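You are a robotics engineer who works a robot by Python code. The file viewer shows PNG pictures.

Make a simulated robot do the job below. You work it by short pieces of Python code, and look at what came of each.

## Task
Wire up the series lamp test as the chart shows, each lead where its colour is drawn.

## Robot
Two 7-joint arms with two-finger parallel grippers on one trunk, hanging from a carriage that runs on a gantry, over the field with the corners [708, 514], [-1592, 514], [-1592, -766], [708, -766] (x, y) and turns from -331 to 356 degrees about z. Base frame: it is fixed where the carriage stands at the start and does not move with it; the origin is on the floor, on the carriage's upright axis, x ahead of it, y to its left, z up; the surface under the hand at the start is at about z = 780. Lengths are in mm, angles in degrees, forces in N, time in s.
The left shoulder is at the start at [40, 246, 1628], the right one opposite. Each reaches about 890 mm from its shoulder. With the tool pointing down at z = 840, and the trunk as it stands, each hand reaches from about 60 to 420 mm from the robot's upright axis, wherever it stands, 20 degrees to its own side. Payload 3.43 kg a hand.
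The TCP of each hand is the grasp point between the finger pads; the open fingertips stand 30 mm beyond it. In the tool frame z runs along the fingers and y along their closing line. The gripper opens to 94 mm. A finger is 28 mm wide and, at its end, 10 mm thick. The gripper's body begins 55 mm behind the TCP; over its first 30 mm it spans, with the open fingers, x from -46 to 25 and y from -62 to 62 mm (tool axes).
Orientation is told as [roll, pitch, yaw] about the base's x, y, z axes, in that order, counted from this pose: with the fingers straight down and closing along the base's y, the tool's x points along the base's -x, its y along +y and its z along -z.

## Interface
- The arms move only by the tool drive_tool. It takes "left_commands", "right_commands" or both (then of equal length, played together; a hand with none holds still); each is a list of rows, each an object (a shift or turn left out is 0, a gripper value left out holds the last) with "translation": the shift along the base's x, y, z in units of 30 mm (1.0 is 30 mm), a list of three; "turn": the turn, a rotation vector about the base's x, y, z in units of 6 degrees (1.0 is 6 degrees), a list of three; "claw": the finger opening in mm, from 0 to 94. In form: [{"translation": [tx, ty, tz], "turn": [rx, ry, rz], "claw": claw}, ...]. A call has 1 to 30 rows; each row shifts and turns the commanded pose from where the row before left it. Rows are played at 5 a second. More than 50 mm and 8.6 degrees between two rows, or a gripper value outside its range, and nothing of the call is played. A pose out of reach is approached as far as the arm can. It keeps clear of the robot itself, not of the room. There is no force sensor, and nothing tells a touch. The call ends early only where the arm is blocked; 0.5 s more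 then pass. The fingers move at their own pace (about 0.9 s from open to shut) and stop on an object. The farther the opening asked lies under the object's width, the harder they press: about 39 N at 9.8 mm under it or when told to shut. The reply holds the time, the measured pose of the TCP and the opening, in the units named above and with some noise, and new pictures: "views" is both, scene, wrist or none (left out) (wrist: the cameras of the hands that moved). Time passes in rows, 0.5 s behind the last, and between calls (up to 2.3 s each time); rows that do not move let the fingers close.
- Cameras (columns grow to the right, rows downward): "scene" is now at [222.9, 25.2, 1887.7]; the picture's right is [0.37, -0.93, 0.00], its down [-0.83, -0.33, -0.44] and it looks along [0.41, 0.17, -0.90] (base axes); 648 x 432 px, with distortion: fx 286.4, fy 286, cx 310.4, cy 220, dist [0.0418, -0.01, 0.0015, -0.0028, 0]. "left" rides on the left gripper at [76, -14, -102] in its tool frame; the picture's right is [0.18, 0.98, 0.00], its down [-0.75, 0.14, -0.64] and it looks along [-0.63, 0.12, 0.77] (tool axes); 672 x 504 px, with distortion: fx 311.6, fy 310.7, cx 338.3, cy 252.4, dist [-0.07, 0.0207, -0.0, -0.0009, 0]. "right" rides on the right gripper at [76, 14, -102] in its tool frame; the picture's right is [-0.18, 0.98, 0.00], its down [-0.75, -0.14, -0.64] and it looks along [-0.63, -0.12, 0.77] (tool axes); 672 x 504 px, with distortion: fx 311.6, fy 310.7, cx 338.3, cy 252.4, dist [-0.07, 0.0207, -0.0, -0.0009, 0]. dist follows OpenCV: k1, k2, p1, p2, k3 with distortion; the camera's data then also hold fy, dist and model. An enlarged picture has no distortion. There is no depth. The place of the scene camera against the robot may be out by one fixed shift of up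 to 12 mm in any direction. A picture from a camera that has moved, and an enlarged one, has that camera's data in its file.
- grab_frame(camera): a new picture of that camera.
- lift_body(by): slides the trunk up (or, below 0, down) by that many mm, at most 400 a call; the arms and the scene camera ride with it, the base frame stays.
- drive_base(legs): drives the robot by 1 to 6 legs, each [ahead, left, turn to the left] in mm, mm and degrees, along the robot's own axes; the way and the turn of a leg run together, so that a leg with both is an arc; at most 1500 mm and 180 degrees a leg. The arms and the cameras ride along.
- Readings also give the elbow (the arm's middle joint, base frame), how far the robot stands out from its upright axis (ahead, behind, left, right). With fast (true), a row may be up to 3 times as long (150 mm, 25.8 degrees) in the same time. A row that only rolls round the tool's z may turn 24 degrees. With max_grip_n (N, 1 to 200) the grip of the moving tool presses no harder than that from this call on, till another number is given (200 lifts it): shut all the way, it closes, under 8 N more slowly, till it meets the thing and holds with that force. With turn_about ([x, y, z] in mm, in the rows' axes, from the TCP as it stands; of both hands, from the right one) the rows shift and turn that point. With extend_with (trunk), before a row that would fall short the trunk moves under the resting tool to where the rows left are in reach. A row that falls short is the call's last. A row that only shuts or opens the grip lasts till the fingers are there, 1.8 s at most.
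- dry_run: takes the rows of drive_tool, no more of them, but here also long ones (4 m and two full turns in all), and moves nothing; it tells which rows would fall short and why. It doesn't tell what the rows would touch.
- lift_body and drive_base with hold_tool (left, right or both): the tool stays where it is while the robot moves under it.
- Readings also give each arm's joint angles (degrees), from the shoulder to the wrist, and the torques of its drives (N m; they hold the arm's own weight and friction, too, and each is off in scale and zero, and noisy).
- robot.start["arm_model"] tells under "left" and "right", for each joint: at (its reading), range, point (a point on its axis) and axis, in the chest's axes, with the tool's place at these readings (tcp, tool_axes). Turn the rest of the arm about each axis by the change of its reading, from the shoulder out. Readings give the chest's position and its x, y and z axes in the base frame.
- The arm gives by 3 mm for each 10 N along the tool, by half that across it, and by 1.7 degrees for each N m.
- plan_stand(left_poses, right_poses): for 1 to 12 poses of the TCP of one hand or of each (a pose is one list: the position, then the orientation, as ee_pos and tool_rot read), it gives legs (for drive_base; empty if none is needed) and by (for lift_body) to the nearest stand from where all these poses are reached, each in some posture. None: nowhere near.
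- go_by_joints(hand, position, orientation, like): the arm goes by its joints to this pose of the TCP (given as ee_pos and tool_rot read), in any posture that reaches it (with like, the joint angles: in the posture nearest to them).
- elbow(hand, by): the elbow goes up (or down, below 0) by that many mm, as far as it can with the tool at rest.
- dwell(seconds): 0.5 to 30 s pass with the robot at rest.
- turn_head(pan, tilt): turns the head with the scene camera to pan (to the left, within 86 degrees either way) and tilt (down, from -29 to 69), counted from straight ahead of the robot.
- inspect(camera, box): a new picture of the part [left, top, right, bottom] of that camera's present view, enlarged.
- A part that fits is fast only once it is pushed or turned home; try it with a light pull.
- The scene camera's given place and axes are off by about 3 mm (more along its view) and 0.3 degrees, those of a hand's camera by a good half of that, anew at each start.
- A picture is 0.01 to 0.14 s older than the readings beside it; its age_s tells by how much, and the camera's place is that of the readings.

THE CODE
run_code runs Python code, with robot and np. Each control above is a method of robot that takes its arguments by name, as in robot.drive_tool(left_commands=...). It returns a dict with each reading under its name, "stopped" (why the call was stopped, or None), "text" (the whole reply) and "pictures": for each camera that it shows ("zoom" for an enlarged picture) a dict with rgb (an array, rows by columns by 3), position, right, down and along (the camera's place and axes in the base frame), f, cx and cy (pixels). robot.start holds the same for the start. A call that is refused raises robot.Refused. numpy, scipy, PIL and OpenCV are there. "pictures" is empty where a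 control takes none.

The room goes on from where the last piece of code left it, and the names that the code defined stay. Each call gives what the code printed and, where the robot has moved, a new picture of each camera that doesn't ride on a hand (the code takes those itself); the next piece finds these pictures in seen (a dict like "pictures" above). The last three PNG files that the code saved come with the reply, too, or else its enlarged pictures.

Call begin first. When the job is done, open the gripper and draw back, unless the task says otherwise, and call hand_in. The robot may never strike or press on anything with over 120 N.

Request:
begin()

```text
The code runs in /workdir/runs/start0.
t: 0.0
left_ee_pos: [564.7, 304.3, 1184.1]
left_tool_rot: [0.0, 0.0, 0.0]
left_opening: 93.8
left_joint angles: [24.1, 2.6, 6.0, 77.4, -0.5, -101.7, -6.0]
left_joint torques: [18.33, 2.15, 0.26, 9.1, -0.07, 0.18, -0.24]
left_elbow: [206.8, 266.1, 1333.5]
right_ee_pos: [574.6, -81.9, 1184.9]
right_tool_rot: [0.1, -0.1, 0.0]
right_opening: 94.0
right_joint angles: [29.3, -8.4, -16.8, 68.3, 7.5, -98.7, 11.3]
right_joint torques: [17.82, -4.77, 0.12, 10.58, -0.05, 0.36, 0.23]
right_elbow: [227.5, -189.1, 1351.5]
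trunk travel left (down, up): [-781.0, 0.0]
robot x, y, heading: [1.7, -2.2, 0.2]
stands out: [621.0, 94.0, 367.0, 311.0]
chest position: [0.0, 0.7, 1626.9]
chest axes: [[1.0, 0.0, 0.0], [0.0, 1.0, 0.0], [0.0, 0.0, 1.0]]
head pan, tilt: [21.9, 63.6]
at 0 s; pictures: scene
```

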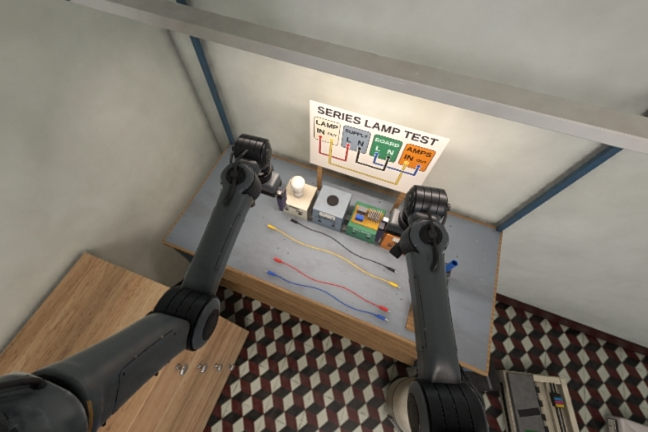

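```python
from PIL import Image
import cv2
def save(p,name):
    Image.fromarray(p['rgb']).save(name)
r=robot.inspect(camera='scene',box=[300,90,460,200]); save(r['pictures']['zoom'],'a.png')
r=robot.inspect(camera='scene',box=[260,160,440,280]); save(r['pictures']['zoom'],'b.png')
r=robot.inspect(camera='scene',box=[240,200,450,340]); save(r['pictures']['zoom'],'c.png')
print(r['text'])
print({k:v for k,v in r['pictures']['zoom'].items() if k!='rgb'})
print({k:(v if k!='pictures' else 0) for k,v in robot.start.items()})
```

```text
3.10 times; it has an f, cx and cy of its own
{'position': array([ 222.9,   25.2, 1887.7]), 'right': array([ 0.3727, -0.928 ,  0.    ]), 'down': array([-0.8313, -0.3339, -0.4444]), 'along': array([ 0.4123,  0.1656, -0.8959]), 'f': 888.4, 'cx': 217.2, 'cy': 64.5, 'age_s': 0.039}
{'stopped': None, 'text': 't: 0.0\nleft_ee_pos: [564.7, 304.3, 1184.1]\nleft_tool_rot: [0.0, 0.0, 0.0]\nleft_opening: 93.8\nleft_joint angles: [24.1, 2.6, 6.0, 77.4, -0.5, -101.7, -6.0]\nleft_joint torques: [18.33, 2.15, 0.26, 9.1, -0.07, 0.18, -0.24]\nleft_elbow: [206.8, 266.1, 1333.5]\nright_ee_pos: [574.6, -81.9, 1184.9]\nright_tool_rot: [0.1, -0.1, 0.0]\nright_opening: 94.0\nright_joint angles: [29.3, -8.4, -16.8, 68.3, 7.5, -98.7, 11.3]\nright_joint torques: [17.82, -4.77, 0.12, 10.58, -0.05, 0.36, 0.23]\nright_elbow: [227.5, -189.1, 1351.5]\ntrunk travel left (down, up): [-781.0, 0.0]\nrobot x, y, heading: [1.7, -2.2, 0.2]\nstands out: [621.0, 94.0, 367.0, 311.0]\nchest position: [0.0, 0.7, 1626.9]\nchest axes: [[1.0, 0.0, 0.0], [0.0, 1.0, 0.0], [0.0, 0.0, 1.0]]\nhead pan, tilt: [21.9, 63.6]', 't': 0.0, 'left_ee_pos': [564.7, 304.3, 1184.1], 'left_tool_rot': [0.0, 0.0, 0.0], 'left_opening': 93.8, 'left_joint angles': [24.1, 2.6, 6.0, 77.4, -0.5, -101.7, -6.0], 'left_joint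 torques': [18.33, 2.15, 0.26, 9.1, -0.07, 0.18, -0.24], 'left_elbow': [206.8, 266.1, 1333.5], 'right_ee_pos': [574.6, -81.9, 1184.9], 'right_tool_rot': [0.1, -0.1, 0.0], 'right_opening': 94.0, 'right_joint angles': [29.3, -8.4, -16.8, 68.3, 7.5, -98.7, 11.3], 'right_joint torques': [17.82, -4.77, 0.12, 10.58, -0.05, 0.36, 0.23], 'right_elbow': [227.5, -189.1, 1351.5], 'trunk travel left (down, up)': [-781.0, 0.0], 'robot x, y, heading': [1.7, -2.2, 0.2], 'stands out': [621.0, 94.0, 367.0, 311.0], 'chest position': [0.0, 0.7, 1626.9], 'chest axes': [[1.0, 0.0, 0.0], [0.0, 1.0, 0.0], [0.0, 0.0, 1.0]], 'head pan, tilt': [21.9, 63.6], 'pictures': 0, 'arm_model': {'left': {'at': [24.14, 2.57, 5.97, 77.4, -0.54, -101.66, -5.97], 'range': [[-66.0, 170.0], [-23.0, 147.0], [-147.0, 147.0], [2.0, 144.0], [-84.0, 84.0], [-115.0, 115.0], [-172.0, 172.0]], 'point': [[40.0, 173.2, 0.0], [40.0, 246.2, 0.0], [81.5, 250.7, -92.6], [206.7, 264.6, -296.0], [488.4, 296.7, -269.4], [564.6, 304.7, -253.6], [564.6, 304.7, -308.6]], 'axis': [[0.0, -1.0, 0.0], [0.9126, 0.0, 0.409], [-0.4085, -0.0448, 0.9116], [0.1131, -0.9936, 0.0019], [-0.2011, -0.021, 0.9793], [0.1039, -0.9946, 0.0], [-0.0001, 0.0, 1.0]], 'slides': [False, False, False, False, False, False, False], 'tcp': [564.6, 304.7, -443.6], 'tool_axes': [[-1.0, 0.0, -0.0001], [0.0, 1.0, 0.0], [0.0001, 0.0, -1.0]]}, 'right': {'at': [29.28, -8.38, -16.79, 68.27, 7.46, -98.67, 11.3], 'range': [[-66.0, 170.0], [-23.0, 147.0], [-147.0, 147.0], [2.0, 144.0], [-84.0, 84.0], [-115.0, 115.0], [-172.0, 172.0]], 'point': [[40.0, -173.2, 0.0], [40.0, -246.2, 0.0], [89.2, -231.4, -87.7], [229.4, -187.9, -276.5], [498.9, -96.6, -265.1], [574.7, -81.4, -253.3], [574.7, -81.4, -308.3]], 'axis': [[0.0, -1.0, 0.0], [-0.8722, 0.0, -0.4891], [0.4839, 0.1457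, -0.8629], [0.3202, -0.9472, 0.0196], [0.148, 0.0296, -0.9885], [0.1959, -0.9806, 0.0], [0.0001, 0.0, -1.0]], 'slides': [False, False, False, False, False, False, False], 'tcp': [574.7, -81.4, -443.3], 'tool_axes': [[-1.0, 0.0, -0.0001], [0.0, 1.0, 0.0], [0.0001, 0.0, -1.0]]}}}
at 0 s; pictures: a.png, b.png, c.png
```

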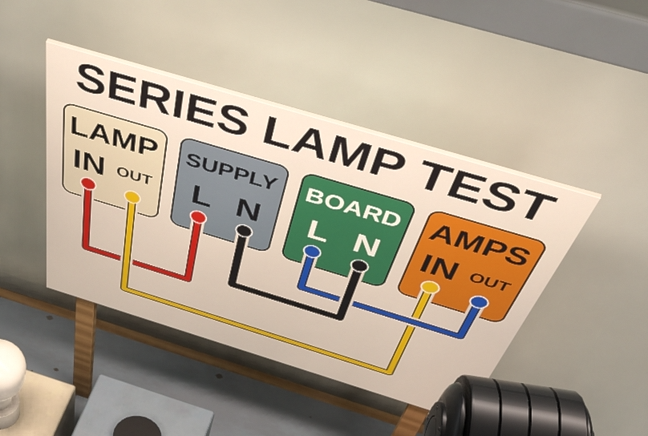

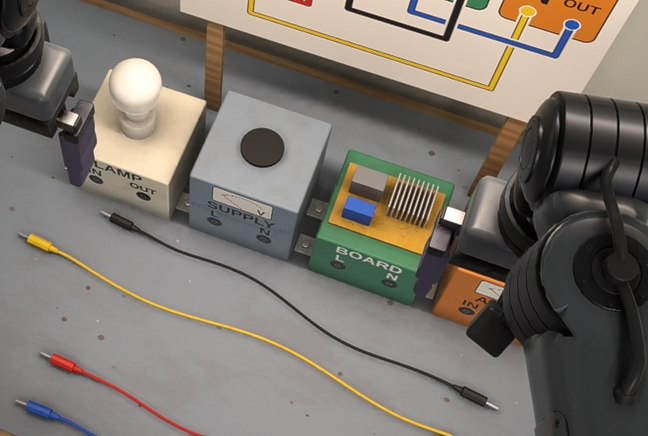

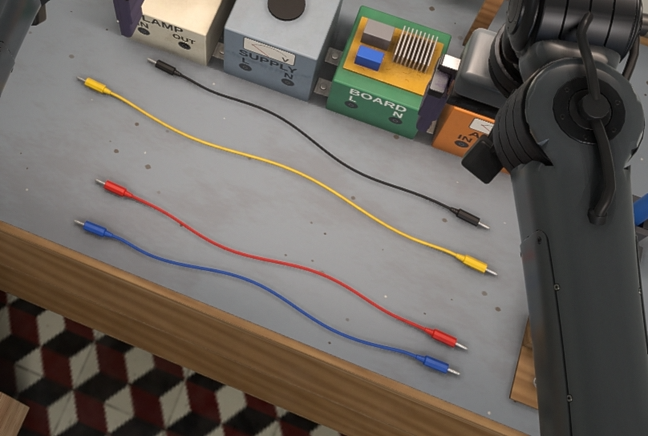

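```python
r=robot.grab_frame(camera='left'); L0=r['pictures']['left']; save(L0,'a.png')
r=robot.grab_frame(camera='right'); R0=r['pictures']['right']; save(R0,'b.png')
r=robot.grab_frame(camera='scene'); S0=r['pictures']['scene']
Image.fromarray(S0['rgb']).resize((1296,864),Image.LANCZOS).save('c.png')
for p in (L0,R0,S0): print({k:v for k,v in p.items() if k!='rgb'})
print(r['text'])
```

```text
{'position': array([ 485.6,  291.1, 1287.1]), 'right': array([-0.1854,  0.9827, -0.0019]), 'down': array([0.7539, 0.1434, 0.6411]), 'along': array([ 0.6302,  0.1174, -0.7675]), 'f': 311.6, 'cx': 338.3, 'cy': 252.4, 'fy': 310.7, 'dist': array([-0.07  ,  0.0207, -0.    , -0.0009,  0.    ]), 'model': 'radial', 'age_s': 0.022}
{'position': array([ 498.8,  -67.8, 1287.3]), 'right': array([1.840e-01, 9.829e-01, 1.000e-04]), 'down': array([ 0.754 , -0.1413,  0.6415]), 'along': array([ 0.6305, -0.1179, -0.7671]), 'f': 311.6, 'cx': 338.3, 'cy': 252.4, 'fy': 310.7, 'dist': array([-0.07  ,  0.0207, -0.    , -0.0009,  0.    ]), 'model': 'radial', 'age_s': 0.028}
{'position': array([ 222.9,   25.2, 1887.7]), 'right': array([ 0.3727, -0.928 ,  0.    ]), 'down': array([-0.8313, -0.3339, -0.4444]), 'along': array([ 0.4123,  0.1656, -0.8959]), 'f': 286.4, 'cx': 310.4, 'cy': 220.0, 'fy': 286.0, 'dist': array([ 0.0418, -0.01  ,  0.0015, -0.0028,  0.    ]), 'model': 'radial', 'age_s': 0.039}
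taken
at 0 s; pictures: a.png, b.png, c.png
```

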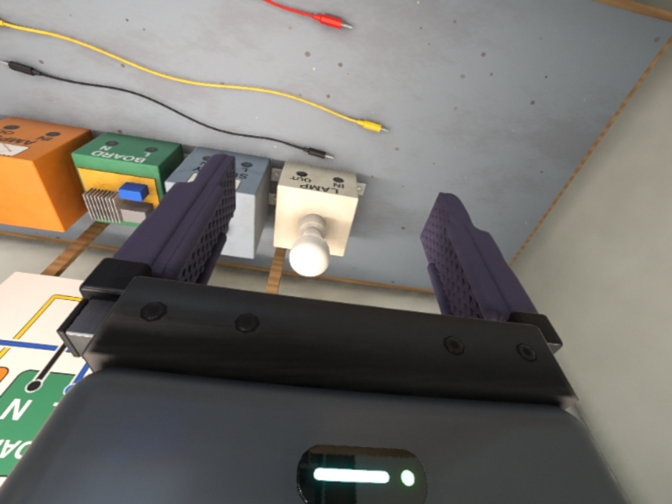

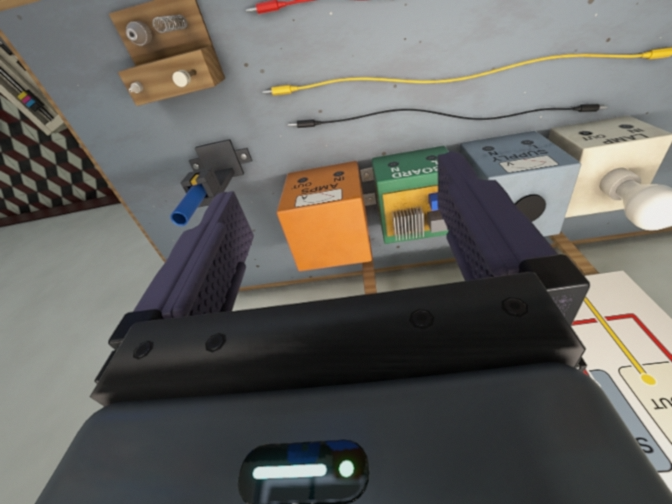

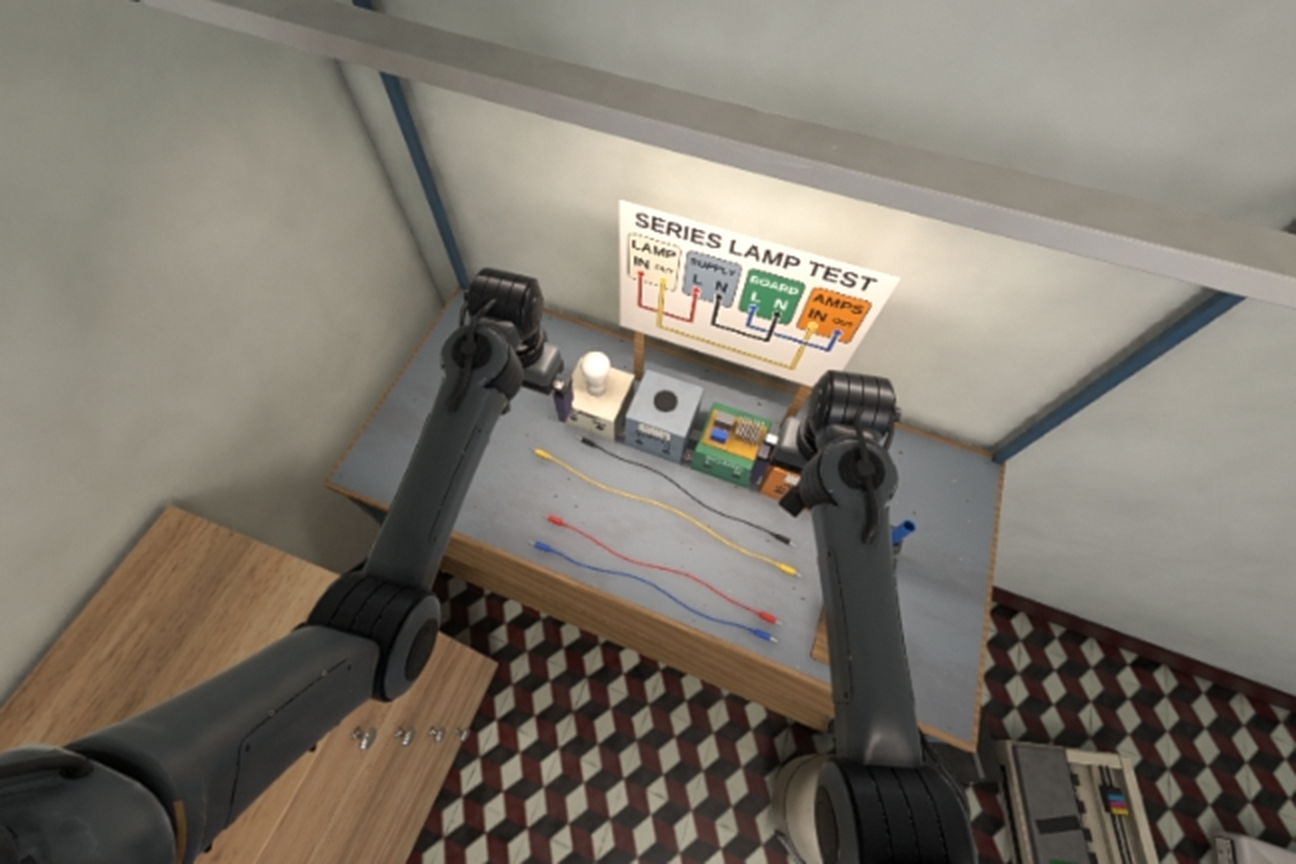

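```python
from scipy.spatial.transform import Rotation as Rot
np.set_printoptions(precision=1,suppress=True,linewidth=150)
def Kd(p):
    K=np.array([[p['f'],0,p['cx']],[0,p.get('fy',p['f']),p['cy']],[0,0,1.]])
    return K,np.array(p.get('dist',np.zeros(5)),float)
def Rc(p): return np.array([p['right'],p['down'],p['along']],float)
def ray(p,u,v):
    K,d=Kd(p)
    n=cv2.undistortPointsIter(np.array([[[u,v]]],float),K,d,None,None,(3,50,1e-9))[0,0]
    w=Rc(p).T@np.array([n[0],n[1],1.]); return np.array(p['position'],float),w/np.linalg.norm(w)
def onp(p,u,v,val,ax=2):
    o,w=ray(p,u,v); return o+w*(val-o[ax])/w[ax]
def proj(p,X):
    K,d=Kd(p); X=np.atleast_2d(np.array(X,float))
    c=(X-p['position'])@Rc(p).T
    return cv2.projectPoints(c,np.zeros(3),np.zeros(3),K,d)[0].reshape(-1,2)
def tri(obs):
    A=np.zeros((3,3));b=np.zeros(3);rs=[]
    for p,u,v in obs:
        o,w=ray(p,u,v);M=np.eye(3)-np.outer(w,w);A+=M;b+=M@o;rs.append((o,M))
    X=np.linalg.solve(A,b)
    return X,np.array([np.linalg.norm(M@(X-o)) for o,M in rs])
print('yellow L tip',tri([(L0,389,130),(S0,266.5,225)]))
print('black L',tri([(L0,334,157),(R0,608,107)]))
print('black R',tri([(L0,2,62),(R0,288,125)]))
print('lamp in',tri([(L0,338,180),(R0,626,126)]))
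print('lamp out',tri([(L0,302,174),(R0,586,133)]))
print('board N',tri([(L0,111,143),(R0,393,164)]))
print('amps in',tri([(L0,53,133),(R0,339,174)]))
print('amps out',tri([(L0,11,128),(R0,304,180)]))
for n,(u,v) in dict(yl=(541,454),yr=(788,570),rl=(555,520),rr=(768,617),bl=(541,546),br=(763,636),kl=(589,442),kr=(783,539),c1=(327,486),c2=(977,751),c3=(1004,462)).items():
    print(n,onp(S0,u/2-.25,v/2-.25,785))
```

```text
yellow L tip (array([640.1, 400.5, 771.3]), array([4.6, 4.6]))
black L (array([692.6, 321.8, 790.7]), array([1.4, 1.4]))
black R (array([ 636.2, -174.1,  787.1]), array([1.6, 1.6]))
lamp in (array([714.2, 332.9, 825. ]), array([0.1, 0.1]))
lamp out (array([714.9, 274.2, 825.1]), array([0.3, 0.3]))
board N (array([713.8, -21.1, 827.6]), array([0.9, 0.9]))
amps in (array([ 713.9, -107.2,  827.5]), array([2.2, 2.2]))
amps out (array([ 713.4, -163.9,  831.5]), array([0.8, 0.8]))
yl [637.3 375.1 785. ]
yr [ 591.8 -172.8  785. ]
rl [515.5 285.9 785. ]
rr [ 492.7 -160.1  785. ]
bl [457.  288.9 785. ]
br [ 456.8 -160.4  785. ]
kl [701.2 292.  785. ]
kr [ 648.  -148.4  785. ]
c1 [410.9 747.2 785. ]
c2 [ 416.3 -537.5  785. ]
c3 [ 982.5 -530.8  785. ]
at 0 s; pictures: none, as the robot has not moved
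```

```python
RD=np.diag([-1.,1,-1])
def RM(rpy): return Rot.from_euler('xyz',rpy,degrees=True).as_matrix()@RD
def RPY(R): return Rot.from_matrix(R@RD.T).as_euler('xyz',degrees=True)
ST=dict(robot.start)
def upd(r):
    for k,v in r.items():
        if k not in('pictures',): ST[k]=v
    if r.get('stopped'): print('STOPPED:',r['stopped'])
    return r
def pose(h): return np.array(ST[h+'_ee_pos'],float),RM(ST[h+'_tool_rot'])
def show(h=None):
    for k in ([h] if h else ['left','right']):
        print(k,ST[k+'_ee_pos'],ST[k+'_tool_rot'],'open',ST[k+'_opening'],'q',ST[k+'_joint angles'],'elbow',ST[k+'_elbow'])
def rows_to(p0,R0_,p1,R1,step=30,astep=6,claw=None,nmin=1):
    d=np.array(p1,float)-p0; rv=Rot.from_matrix(R1@R0_.T).as_rotvec(degrees=True)
    n=int(max(nmin,np.ceil(np.linalg.norm(d)/step),np.ceil(np.linalg.norm(rv)/astep)))
    row={'translation':list(map(float,d/n/30)),'turn':list(map(float,rv/n/6))}
    if claw is not None: row['claw']=float(claw)
    return [dict(row) for _ in range(n)]
def play(h,rows,**kw):
    r=None
    for i in range(0,len(rows),30):
        r=upd(robot.drive_tool(**{h+'_commands':rows[i:i+30]},**kw))
        if r['stopped']: break
    return r
def go(h,p=None,rpy=None,step=30,astep=6,claw=None,R=None,**kw):
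    p0,R0_=pose(h)
    R1=R if R is not None else (R0_ if rpy is None else RM(rpy))
    return play(h,rows_to(p0,R0_,p0 if p is None else p,R1,step,astep,claw),**kw)
def rel(h,d=(0,0,0),rv=(0,0,0),step=30,astep=6,claw=None,**kw):
    return play(h,rows_to(np.zeros(3),np.eye(3),d,Rot.from_rotvec(rv,degrees=True).as_matrix(),step,astep,claw),**kw)
def grab(c): return robot.grab_frame(camera=c)['pictures'][c]
def zoom(c,box): return robot.inspect(camera=c,box=[int(b) for b in box])['pictures']['zoom']
r=upd(robot.drive_base(legs=[[120,70,0]],hold_tool='both')); print(r['text'])
r=upd(robot.lift_body(by=-200,hold_tool='both')); print(r['text'])
r=upd(robot.turn_head(pan=0,tilt=60))
```

```text
t: 0.9
left_ee_pos: [564.4, 304.5, 1184.0]
left_tool_rot: [0.0, 0.0, 0.0]
left_opening: 93.8
left_joint angles: [23.3, 2.4, 5.8, 78.7, -0.5, -102.1, -5.8]
left_joint torques: [17.78, 1.6, 0.22, 9.15, -0.14, 0.24, -0.26]
left_elbow: [207.0, 267.1, 1328.7]
right_ee_pos: [574.8, -82.3, 1184.8]
right_tool_rot: [0.1, -0.1, 0.0]
right_opening: 94.0
right_joint angles: [28.3, -8.0, -16.8, 69.9, 7.4, -99.3, 11.2]
right_joint torques: [17.08, -4.57, 0.14, 10.49, -0.04, 0.45, 0.23]
right_elbow: [232.4, -187.3, 1347.3]
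trunk travel left (down, up): [-781.0, 0.0]
robot x, y, heading: [3.8, 0.8, 0.1]
stands out: [616.0, 94.0, 364.0, 311.0]
chest position: [5.5, 2.8, 1627.9]
chest axes: [[1.0, 0.0, -0.0002], [0.0, 1.0, -0.0001], [0.0002, 0.0001, 1.0]]
head pan, tilt: [21.9, 63.6]
cut short: leg 1
t: 1.4
left_ee_pos: [564.7, 304.5, 1184.2]
left_tool_rot: [0.0, 0.0, 0.0]
left_opening: 93.8
left_joint angles: [23.3, 2.4, 5.8, 78.7, -0.5, -102.1, -5.8]
left_joint torques: [17.97, 1.88, 0.6, 8.7, -0.06, 0.14, -0.26]
left_elbow: [207.0, 267.1, 1328.7]
left hand out of reach, approached as far as the arm can: row 1
right_ee_pos: [575.0, -82.3, 1184.9]
right_tool_rot: [0.1, -0.1, 0.0]
right_opening: 94.0
right_joint angles: [28.3, -8.0, -16.8, 69.9, 7.5, -99.3, 11.2]
right_joint torques: [17.97, -4.42, -0.23, 10.67, 0.05, 0.4, 0.14]
right_elbow: [232.4, -187.3, 1347.3]
trunk travel left (down, up): [-780.0, 1.0]
robot x, y, heading: [3.7, 0.8, 0.1]
stands out: [616.0, 94.0, 364.0, 311.0]
chest position: [5.5, 2.9, 1627.9]
chest axes: [[1.0, 0.0, 0.0], [0.0, 1.0, 0.0], [0.0, 0.0, 1.0]]
head pan, tilt: [21.9, 63.6]
at 3 s; pictures: scene
```

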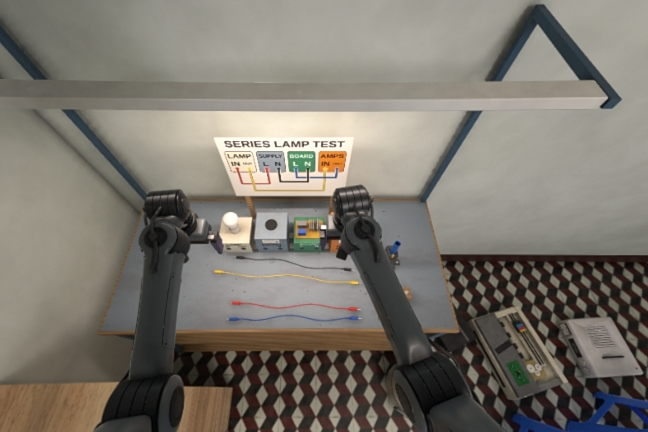

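```python
r=upd(robot.lift_body(by=-180)); show()
pl,Rl=pose('left'); pr,Rr=pose('right')
a=rows_to(pl,Rl,[480,300,1000],RM([0,-15,0]),nmin=5); b=rows_to(pr,Rr,[480,-120,1000],RM([0,-15,0]),nmin=5)
print(robot.dry_run(left_commands=a,right_commands=b)['text'])
```

```text
left [563.2, 304.6, 1006.3] [0.0, 0.0, 0.0] open 93.8 q [23.3, 2.4, 5.9, 78.9, -0.6, -102.2, -5.7] elbow [206.8, 264.2, 1149.6]
right [574.8, -81.9, 1005.2] [0.1, -0.1, 0.0] open 94.0 q [28.3, -7.9, -17.2, 70.0, 8.5, -99.4, 10.4] elbow [229.2, -189.4, 1167.1]
every row is in reach
at 5 s; pictures: scene
```

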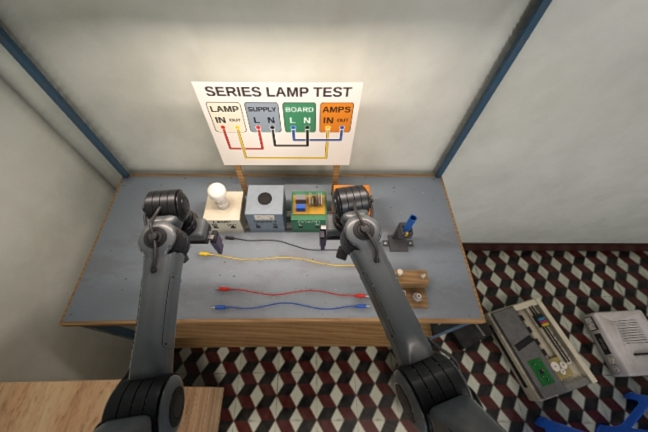

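```python
def both(pl1=None,rl1=None,pr1=None,rr1=None,step=30,astep=6,cl=None,cr=None,**kw):
    pl,Rl=pose('left'); pr,Rr=pose('right')
    A=(pl,Rl,pl if pl1 is None else pl1,Rl if rl1 is None else RM(rl1)); B=(pr,Rr,pr if pr1 is None else pr1,Rr if rr1 is None else RM(rr1))
    n=max(len(rows_to(*A,step,astep)),len(rows_to(*B,step,astep)))
    a=rows_to(*A,step,astep,cl,n); b=rows_to(*B,step,astep,cr,n)
    for i in range(0,n,30):
        r=upd(robot.drive_tool(left_commands=a[i:i+30],right_commands=b[i:i+30],**kw))
        if r['stopped']: break
    return r
both([480,230,980],[0,-15,0],[480,-130,980],[0,-15,0])
r=upd(robot.drive_base(legs=[[120,70,0]])); print(r['text'])
L1=grab('left');R1=grab('right');save(L1,'a.png');save(R1,'b.png')
```

```text
t: 8.4
left_ee_pos: [600.2, 300.6, 977.2]
left_tool_rot: [0.2, -15.2, 0.0]
left_opening: 93.8
left_joint angles: [-0.4, 1.2, -4.0, 103.8, 2.3, -88.2, 2.0]
left_joint torques: [10.3, -0.13, 1.18, 9.36, -0.14, 0.49, -0.22]
left_elbow: [192.4, 324.8, 1106.2]
right_ee_pos: [599.3, -59.7, 979.4]
right_tool_rot: [0.0, -14.9, 0.0]
right_opening: 94.0
right_joint angles: [4.0, 4.6, -22.8, 101.0, 10.5, -89.2, 12.7]
right_joint torques: [10.89, -2.43, 1.22, 10.72, 0.1, 0.63, 0.18]
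right_elbow: [215.4, -186.5, 1112.1]
trunk travel left (down, up): [-601.0, 180.0]
robot x, y, heading: [124.7, 72.4, -0.0]
stands out: [505.0, 94.0, 307.0, 324.0]
chest position: [124.0, 72.7, 1447.4]
chest axes: [[1.0, 0.0001, 0.0003], [-0.0001, 1.0, 0.0002], [-0.0003, -0.0002, 1.0]]
head pan, tilt: [0.0, 59.9]
at 8 s; pictures: scene, a.png, b.png
```

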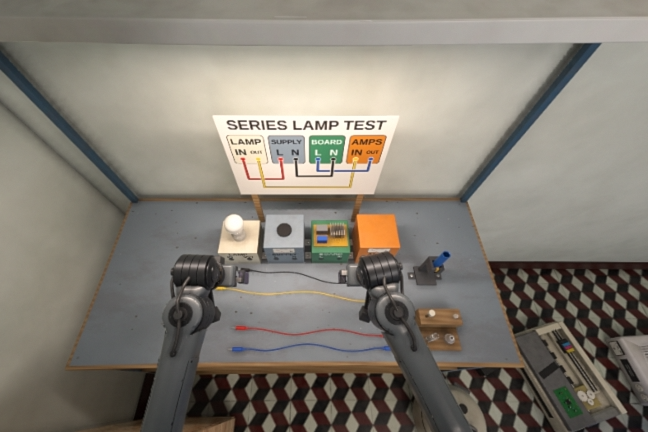

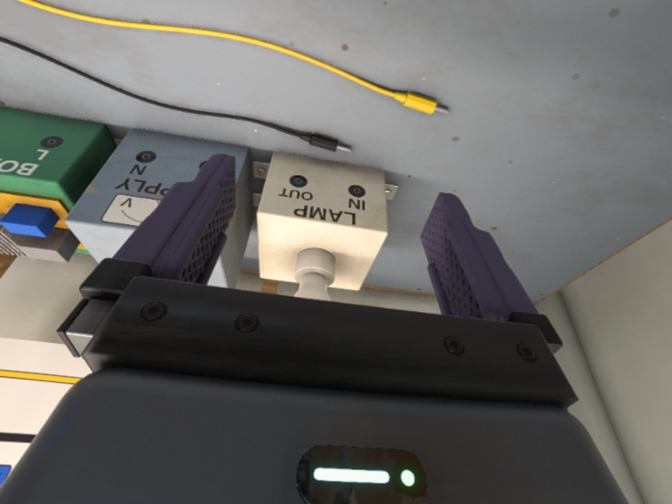

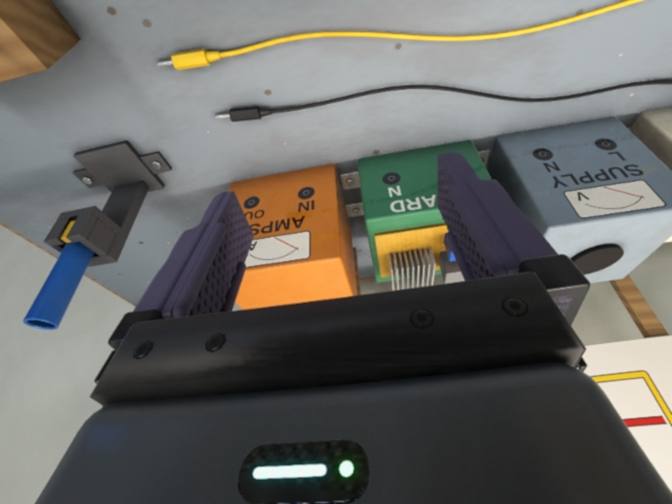

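```python
Z1=zoom('left',[270,120,382,204]);save(Z1,'a.png')
Z2=zoom('left',[360,60,472,144]);save(Z2,'b.png')
Z3=zoom('right',[400,130,560,250]);save(Z3,'c.png')
print({k:v for k,v in Z1.items() if k!='rgb'},Z1['rgb'].shape)
print('lamp top front L',tri([(L1,387,231),(L0,359,197)]))
print('lamp top front R',tri([(L1,257,211),(L0,277,183)]))
print('amps top',tri([(R0,364,198),(R1,349,262)]))
print('supply N',tri([(L1,146,156),(R1,543,154)]))
```

```text
{'position': array([ 500.6,  285.8, 1056.4]), 'right': array([-0.2,  1. , -0. ]), 'down': array([0.6, 0.1, 0.8]), 'along': array([ 0.8,  0.1, -0.6]), 'f': 1828.4, 'cx': 409.0, 'cy': 790.8, 'age_s': 0.043} (506, 672, 3)
lamp top front L (array([712.2, 363.2, 874.4]), array([1.6, 1.6]))
lamp top front R (array([709.9, 243.2, 876.7]), array([1.3, 1.3]))
amps top (array([716.8, -70.6, 914.5]), array([2.2, 2.2]))
supply N (array([715.7, 127.8, 823.4]), array([0.5, 0.5]))
at 8 s; pictures: a.png, b.png, c.png
```

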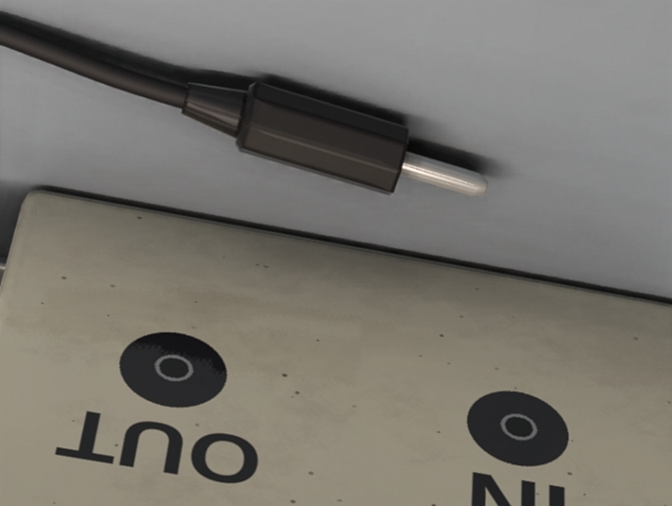

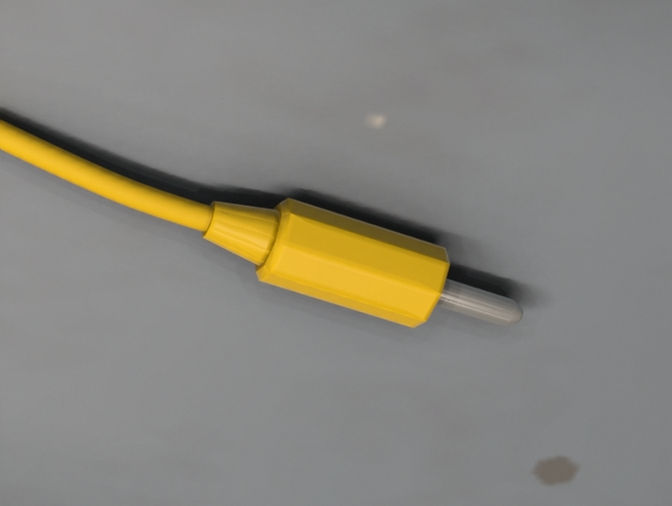

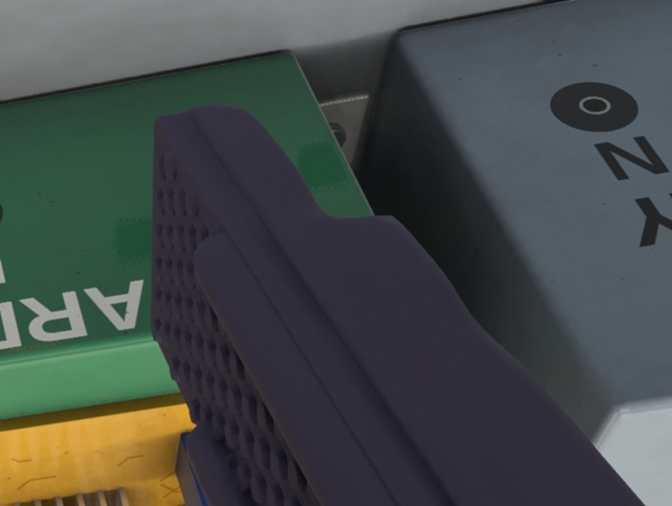

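```python
SOCK={'lampIN':[714,333,825],'lampOUT':[714,274,825],'supL':[714,187,825],'supN':[714,128,825],'brdL':[714,38,825],'brdN':[714,-21,825],'ampIN':[714,-107,825],'ampOUT':[714,-165,825]}
SOCK={k:np.array(v,float) for k,v in SOCK.items()}
def zoom_at(c,X,full=None,w=112):
    full=full or grab(c)
    u,v=proj(full,X)[0]; H,W=full['rgb'].shape[:2]; h=w*H/W
    l=int(np.clip(u-w/2,0,W-w)); t=int(np.clip(v-h/2,0,H-h))
    return zoom(c,[l,t,l+w,t+int(h)])
def rect(p,O,e1,e2,half=(16,16),s=10):
    a=np.arange(-half[0]*s,half[0]*s+1)/s; b=np.arange(-half[1]*s,half[1]*s+1)/s
    A,B=np.meshgrid(a,b); X=np.array(O)+A[...,None]*np.array(e1)+B[...,None]*np.array(e2)
    uv=proj(p,X.reshape(-1,3)).reshape(A.shape+(2,)).astype(np.float32)
    return cv2.remap(p['rgb'],uv[...,0],uv[...,1],cv2.INTER_LINEAR)
def find_ring(p,X,rr=2.95,search=9):
    s=10; im=rect(p,X,[0,-1,0],[0,0,-1],(search+7,search+7),s); g=im.astype(np.float32).mean(2)
    yy,xx=np.mgrid[-65:66,-65:66]; r=np.hypot(xx,yy)/s
    T=np.exp(-((r-rr)/0.4)**2).astype(np.float32)
    m=cv2.matchTemplate(g,T,cv2.TM_CCOEFF_NORMED); _,sc,_,(i,j)=cv2.minMaxLoc(m)
    c=(search+7)*s; Y=np.array(X)+np.array([0,-(i+65-c)/s,-(j+65-c)/s])
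    cv2.circle(im,(i+65,j+65),2,(255,0,0),-1)
    return proj(p,Y)[0],sc,Y,im
OBS=[]
def survey(c):
    full=grab(c); ims=[]
    for k,X in SOCK.items():
        u,v=proj(full,X)[0]
        if not(25<u<647 and 20<v<290) or (X-full['position'])@full['along']<30: continue
        z=zoom_at(c,X,full); uv,sc,Y,im=find_ring(z,X)
        print(c,k,round(sc,2),Y); ims.append(cv2.resize(im,(160,160)))
        if sc>0.6: OBS.append((c,k,z,uv,pose(c)))
    return ims
ims=survey('left')+survey('right')
def sheet(ims,name,n=6):
    while len(ims)%n: ims=ims+[np.zeros_like(ims[0])]
    Image.fromarray(np.vstack([np.hstack(ims[i:i+n]) for i in range(0,len(ims),n)])).save(name)
sheet(ims,'a.png')
```

```text
left lampIN 0.78 [714.  333.2 827.1]
left lampOUT 0.74 [714.  274.5 826.9]
left supL 0.22 [714.  181.6 816.8]
left supN 0.77 [714.  129.6 826.6]
left brdL 0.86 [714.   43.2 826.5]
right supL 0.89 [714.  186.3 823.6]
right supN 0.89 [714.  126.7 824. ]
right brdL 0.27 [714.   36.7 822.8]
right brdN 0.89 [714.  -19.6 825.2]
right ampIN 0.87 [ 714.  -106.1  825.9]
right ampOUT 0.87 [ 714.  -164.9  826.3]
at 8 s; pictures: a.png
```

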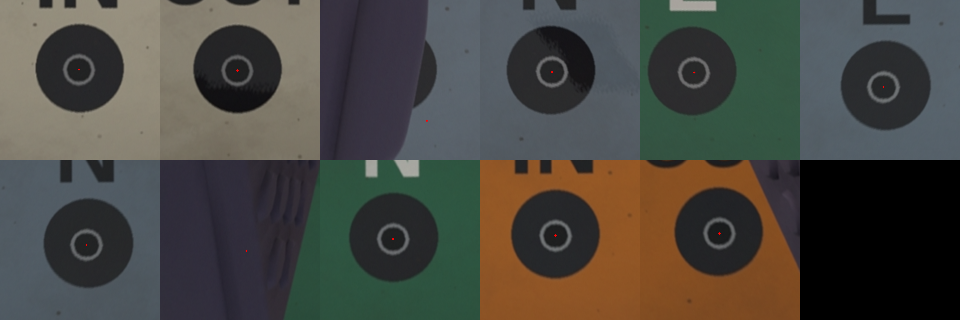

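```python
views=[([625,330,900],[0,-20,0],[625,-130,900],[0,-20,0]),
       ([610,170,900],[0,-20,0],[610,-200,930],[0,-15,25]),
       ([610,250,920],[0,-20,-35],[610,-60,900],[0,-20,0]),
       ([610,380,930],[0,-10,-30],[615,60,900],[0,-20,0]),
       ([600,300,900],[0,-35,20],[600,0,920],[0,-20,35]),
       ([640,230,990],[0,5,0],[640,-90,990],[0,5,-20])]
allims=[]
import io,contextlib
for v in views:
    r=both(*v); 
    if r['stopped'] or 'out of reach' in r['text']: print(r['text'])
    upd(robot.dwell(seconds=0.5))
    with contextlib.redirect_stdout(io.StringIO()):
        allims+=survey('left')+survey('right')
    print(len(OBS))
sheet(allims,'a.png',10); show()
```

```text
16
23
30
38
47
56
left [640.8, 230.7, 988.0] [-0.3, 4.8, 0.2] open 93.8 q [18.4, -5.0, -6.3, 82.5, -6.3, -106.1, 14.0] elbow [298.0, 283.9, 1137.7]
right [640.1, -90.6, 989.1] [0.4, 4.7, -19.6] open 94.0 q [18.1, -3.5, -9.5, 83.3, 8.2, -105.8, 21.9] elbow [298.6, -147.9, 1137.5]
at 23 s; pictures: scene, a.png
```

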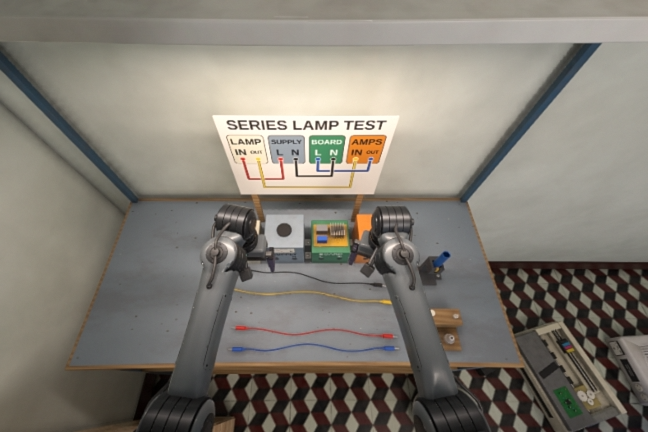

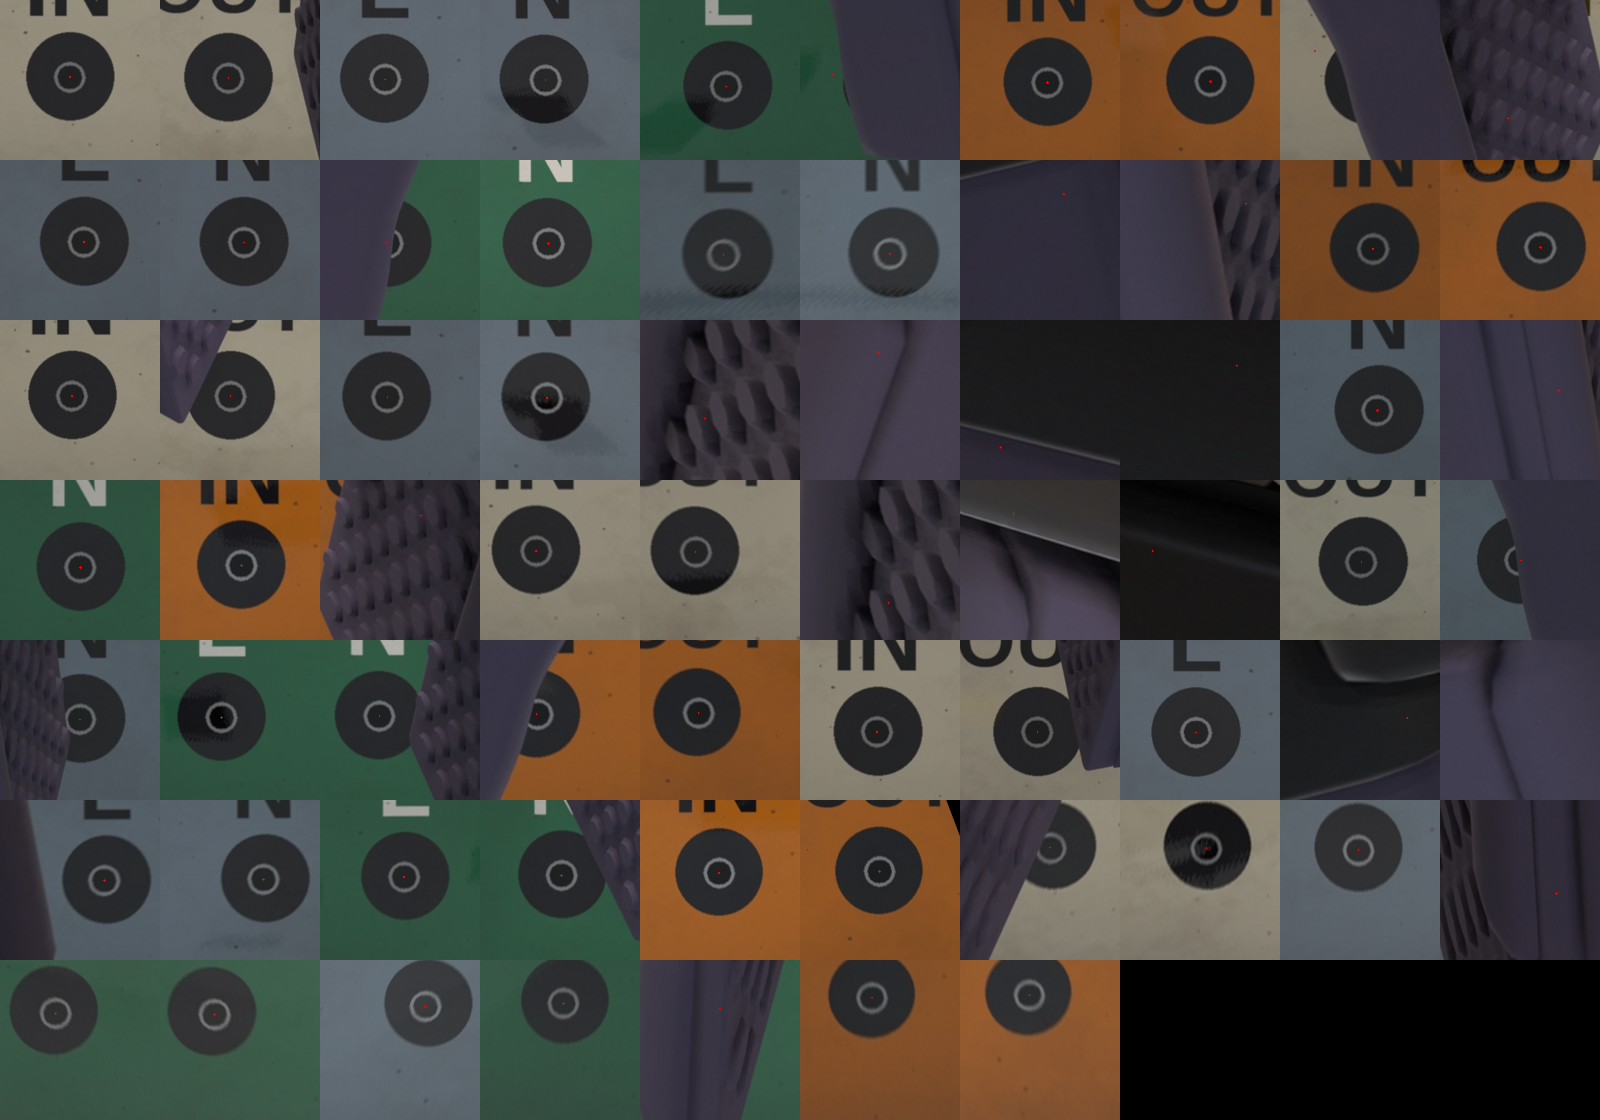

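```python
from scipy.optimize import least_squares
names=list(SOCK)
def corr(p,c6):
    q=dict(p); R=Rc(p); q['position']=np.array(p['position'])+R.T@c6[:3]
    R2=Rot.from_rotvec(c6[3:6],degrees=True).as_matrix()@R
    q['right'],q['down'],q['along']=R2
    return q
def resid(x,detail=False):
    S=x[:24].reshape(8,3); C={'left':x[24:30],'right':x[30:36]}; out=[]
    for c,k,z,uv,ps in OBS:
        q=corr(z,C[c]); X=S[names.index(k)]
        d=(X-q['position'])@q['along']
        out.append((proj(q,X)[0]-uv)*d/z['f'])
    out=np.array(out)
    if detail: return out
    return np.r_[out.ravel()/0.4,x[24:27]/2,x[27:30]/0.25,x[30:33]/2,x[33:36]/0.25]
x0=np.r_[np.array([SOCK[k] for k in names]).ravel(),np.zeros(12)]
s=least_squares(resid,x0,loss='soft_l1')
np.set_printoptions(precision=2,suppress=True,linewidth=150)
print(dict(zip(names,s.x[:24].reshape(8,3))));print(s.x[24:30],s.x[30:36])
e=resid(s.x,True); print(e.std(0))
for o,ee in zip(OBS,e): print(o[0],o[1],o[2]['position'],ee)
```

```text
{'lampIN': array([719.95, 335.37, 821.7 ]), 'lampOUT': array([720.17, 274.94, 821.53]), 'supL': array([720.66, 186.55, 821.01]), 'supN': array([720.6 , 126.37, 821.03]), 'brdL': array([720.8 ,  38.24, 820.65]), 'brdN': array([719.71, -21.92, 820.97]), 'ampIN': array([ 719.1 , -109.93,  820.72]), 'ampOUT': array([ 718.44, -169.89,  820.96])}
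[-2.36  0.67  0.32  0.01 -0.46 -0.02] [ 0.66 -0.67  0.84  0.18  0.58 -0.46]
[0.47 0.42]
left lampIN [ 500.6  285.8 1056.4] [0.61 0.04]
left lampOUT [ 500.6  285.8 1056.4] [0.37 0.11]
left supN [ 500.6  285.8 1056.4] [-0.12 -0.  ]
left brdL [ 500.6  285.8 1056.4] [-0.22 -0.18]
right supL [ 499.5  -45.  1059. ] [-0.06  0.44]
right supN [ 499.5  -45.  1059. ] [-0.41  0.79]
right brdN [ 499.5  -45.  1059. ] [-0.54  0.73]
right ampIN [ 499.5  -45.  1059. ] [-0.27  0.44]
right ampOUT [ 499.5  -45.  1059. ] [-0.09  0.39]
left lampIN [518.9 315.6 972.1] [ 0.08 -0.36]
left lampOUT [518.9 315.6 972.1] [-0.1  -0.25]
left supL [518.9 315.6 972.1] [-0.02 -0.17]
left supN [518.9 315.6 972.1] [-0.04 -0.15]
right brdL [ 519.1 -117.5  970.2] [0.17 0.05]
right ampIN [ 519.1 -117.5  970.2] [ 0.08 -0.25]
right ampOUT [ 519.1 -117.5  970.2] [ 0.02 -0.08]
left supL [502.4 155.3 970.4] [-0.44 -0.03]
left supN [502.4 155.3 970.4] [-0.03  0.08]
left brdN [502.4 155.3 970.4] [ 0.06 -0.34]
right supL [ 511.6 -227.3 1008.3] [ 0.1  -0.27]
right supN [ 511.6 -227.3 1008.3] [-0.28  0.09]
right ampIN [ 511.6 -227.3 1008.3] [-0.29  0.44]
right ampOUT [ 511.6 -227.3 1008.3] [0.   0.58]
left lampIN [514.5 302.6 988.9] [ 0.07 -0.  ]
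left lampOUT [514.5 302.6 988.9] [ 0.16 -0.08]
left supL [514.5 302.6 988.9] [ 0.69 -0.24]
left supN [514.5 302.6 988.9] [ 0.72 -0.19]
right supN [503.4 -47.4 970.6] [1.42 0.37]
right brdN [503.4 -47.4 970.6] [0.73 0.68]
right ampIN [503.4 -47.4 970.6] [0.72 0.55]
left lampIN [ 523.2  415.6 1018.1] [-0.   -0.13]
left lampOUT [ 523.2  415.6 1018.1] [-0.01  0.03]
right lampOUT [508.1  75.1 970.5] [ 0.   -0.85]
right supN [508.1  75.1 970.5] [-1.09  0.02]
right brdL [508.1  75.1 970.5] [-0.51  0.16]
right brdN [508.1  75.1 970.5] [-0.39  0.03]
right ampIN [508.1  75.1 970.5] [ 0.   -0.16]
right ampOUT [508.1  75.1 970.5] [ 0.36 -0.05]
left lampIN [488.9 245.7 940.6] [-0.61  1.01]
left lampOUT [488.9 245.7 940.6] [-0.62  0.85]
left supL [488.9 245.7 940.6] [-0.49  0.57]
right supL [505.4 -49.  989.9] [ 1.48 -0.67]
right supN [505.4 -49.  989.9] [ 0.93 -0.36]
right brdL [505.4 -49.  989.9] [ 0.3  -0.17]
right brdN [505.4 -49.  989.9] [ 0.25 -0.24]
right ampIN [505.4 -49.  989.9] [ 0.05 -0.37]
right ampOUT [505.4 -49.  989.9] [-0.27 -0.29]
left lampIN [ 572.9  217.5 1097.8] [-0.4  -0.09]
left lampOUT [ 572.9  217.5 1097.8] [-0.2   0.07]
left supL [ 572.9  217.5 1097.8] [0.01 0.44]
left brdL [ 572.9  217.5 1097.8] [0.71 0.75]
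left brdN [ 572.9  217.5 1097.8] [ 0.18 -0.12]
right supN [ 582.5  -54.3 1098.4] [-0.01 -0.57]
right brdL [ 582.5  -54.3 1098.4] [-0.16  0.1 ]
right ampIN [ 582.5  -54.3 1098.4] [-0.16 -0.71]
right ampOUT [ 582.5  -54.3 1098.4] [-0.01 -0.99]
at 23 s; pictures: none, as the robot has not moved
```

```python
CAL={'left':s.x[24:30].copy(),'right':s.x[30:36].copy(),'scene':np.zeros(6)}
SOCK=dict(zip(names,s.x[:24].reshape(8,3).copy()))
def grab(c): return corr(robot.grab_frame(camera=c)['pictures'][c],CAL[c])
def zoom(c,box): return corr(robot.inspect(camera=c,box=[int(b) for b in box])['pictures']['zoom'],CAL[c])
for i in range(4):
    r=upd(robot.dwell(seconds=0.5)); p=robot.grab_frame(camera='left')['pictures']['left']; print(r['left_ee_pos'],r['left_tool_rot'],p['position'],np.array(p['along'])*100)
    p=robot.grab_frame(camera='left')['pictures']['left']; print('   ',p['position'],np.array(p['along'])*100)
both([560,300,900],[0,0,0],[560,-140,900],[0,0,0])
L2=grab('left');R2=grab('right');save(L2,'a.png');save(R2,'b.png');show()
```

```text
[640.8, 230.8, 988.0] [-0.3, 4.8, 0.2] [ 572.8  217.6 1097.7] [ 56.4   11.52 -81.78]
    [ 572.8  217.6 1097.7] [ 56.4   11.52 -81.78]
[640.8, 230.8, 988.0] [-0.3, 4.8, 0.2] [ 572.8  217.5 1097.7] [ 56.39  11.52 -81.78]
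    [ 572.8  217.5 1097.7] [ 56.39  11.52 -81.78]
[640.8, 230.8, 988.0] [-0.3, 4.8, 0.2] [ 572.8  217.5 1097.8] [ 56.39  11.52 -81.78]
    [ 572.8  217.5 1097.8] [ 56.39  11.52 -81.78]
[640.8, 230.8, 988.0] [-0.3, 4.8, 0.2] [ 572.8  217.5 1097.8] [ 56.39  11.51 -81.78]
    [ 572.8  217.5 1097.8] [ 56.39  11.51 -81.78]
left [558.8, 300.6, 898.6] [0.0, 0.3, -0.3] open 93.8 q [0.5, -0.3, -0.6, 91.4, -8.8, -92.2, 9.1] elbow [198.5, 314.9, 1106.3]
right [561.1, -140.4, 901.2] [-0.1, 0.3, -0.2] open 94.0 q [0.9, 0.0, -4.7, 91.1, -1.1, -92.3, 6.0] elbow [198.7, -171.5, 1107.2]
at 27 s; pictures: scene, a.png, b.png
```

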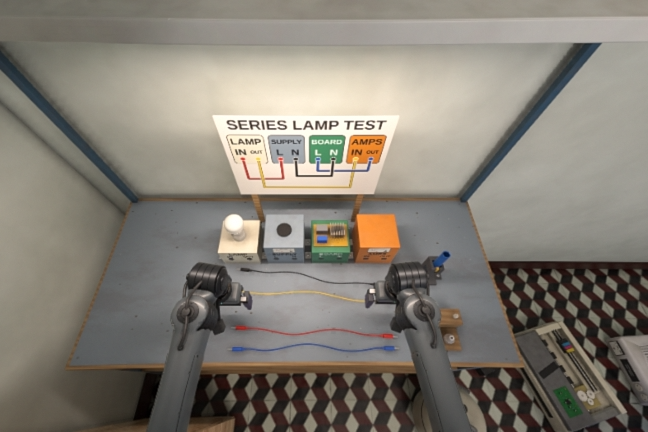

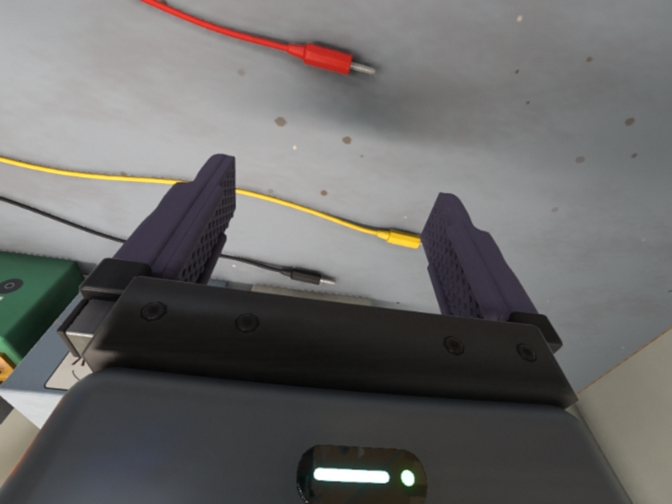

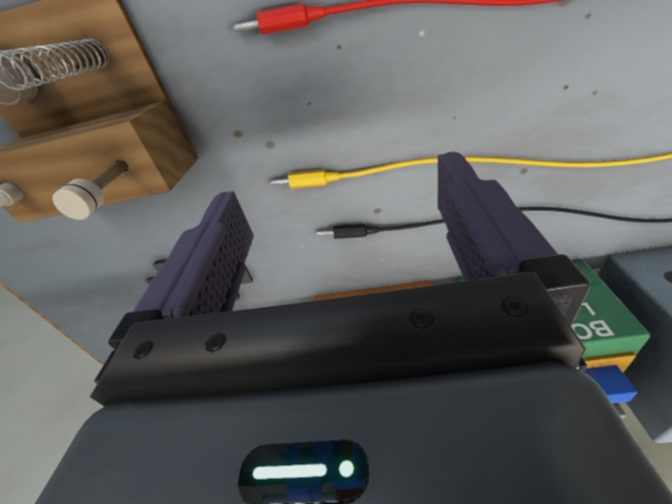

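```python
Za=zoom('right',[290,165,402,249])
p0,R0_=pose('right')
print(robot.dry_run(right_commands=rows_to(p0,R0_,[620,-150,900],RM([0,-20,-90]),step=100,astep=10))['text'])
print(onp(R2,317,232,783),onp(R2,367,231,783))
save(Za,'a.png')
```

```text
every row is in reach
[ 638.14 -175.28  783.  ] [ 645.59 -132.47  783.  ]
at 27 s; pictures: scene, a.png
```

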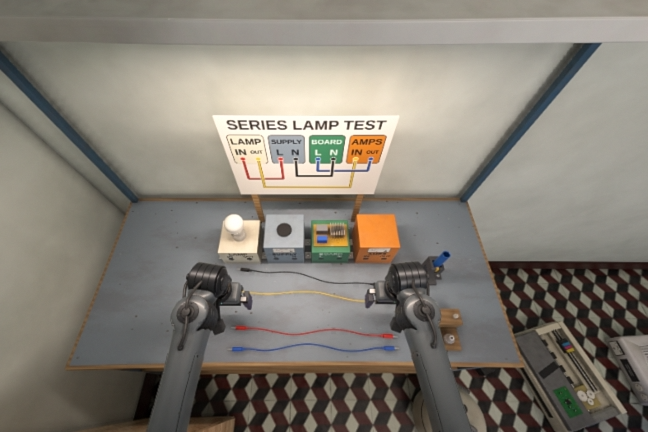

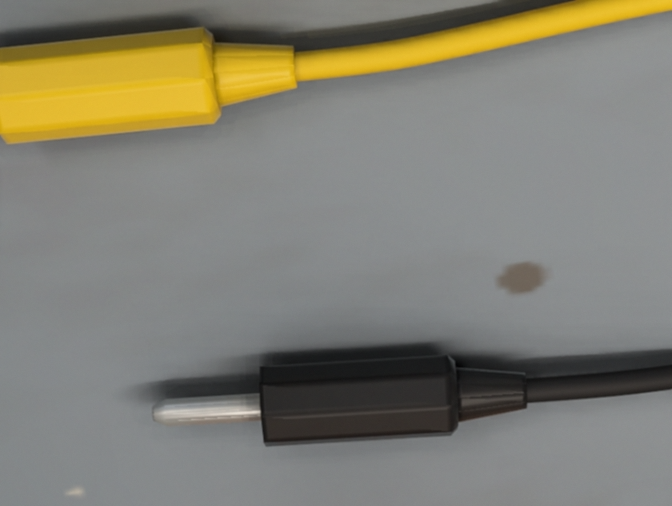

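```python
go('right',[625,-150,875],[0,-20,-100]); show('right')
R3=grab('right'); save(R3,'a.png')
Zb=zoom_at('right',[635,-150,783],R3,130); save(Zb,'b.png')
```

```text
right [624.8, -150.2, 874.9] [-0.2, -20.4, -99.9] open 94.0 q [23.1, 2.5, -33.4, 57.5, 50.5, -88.7, 78.5] elbow [321.9, -170.0, 1147.1]
at 31 s; pictures: scene, a.png, b.png
```

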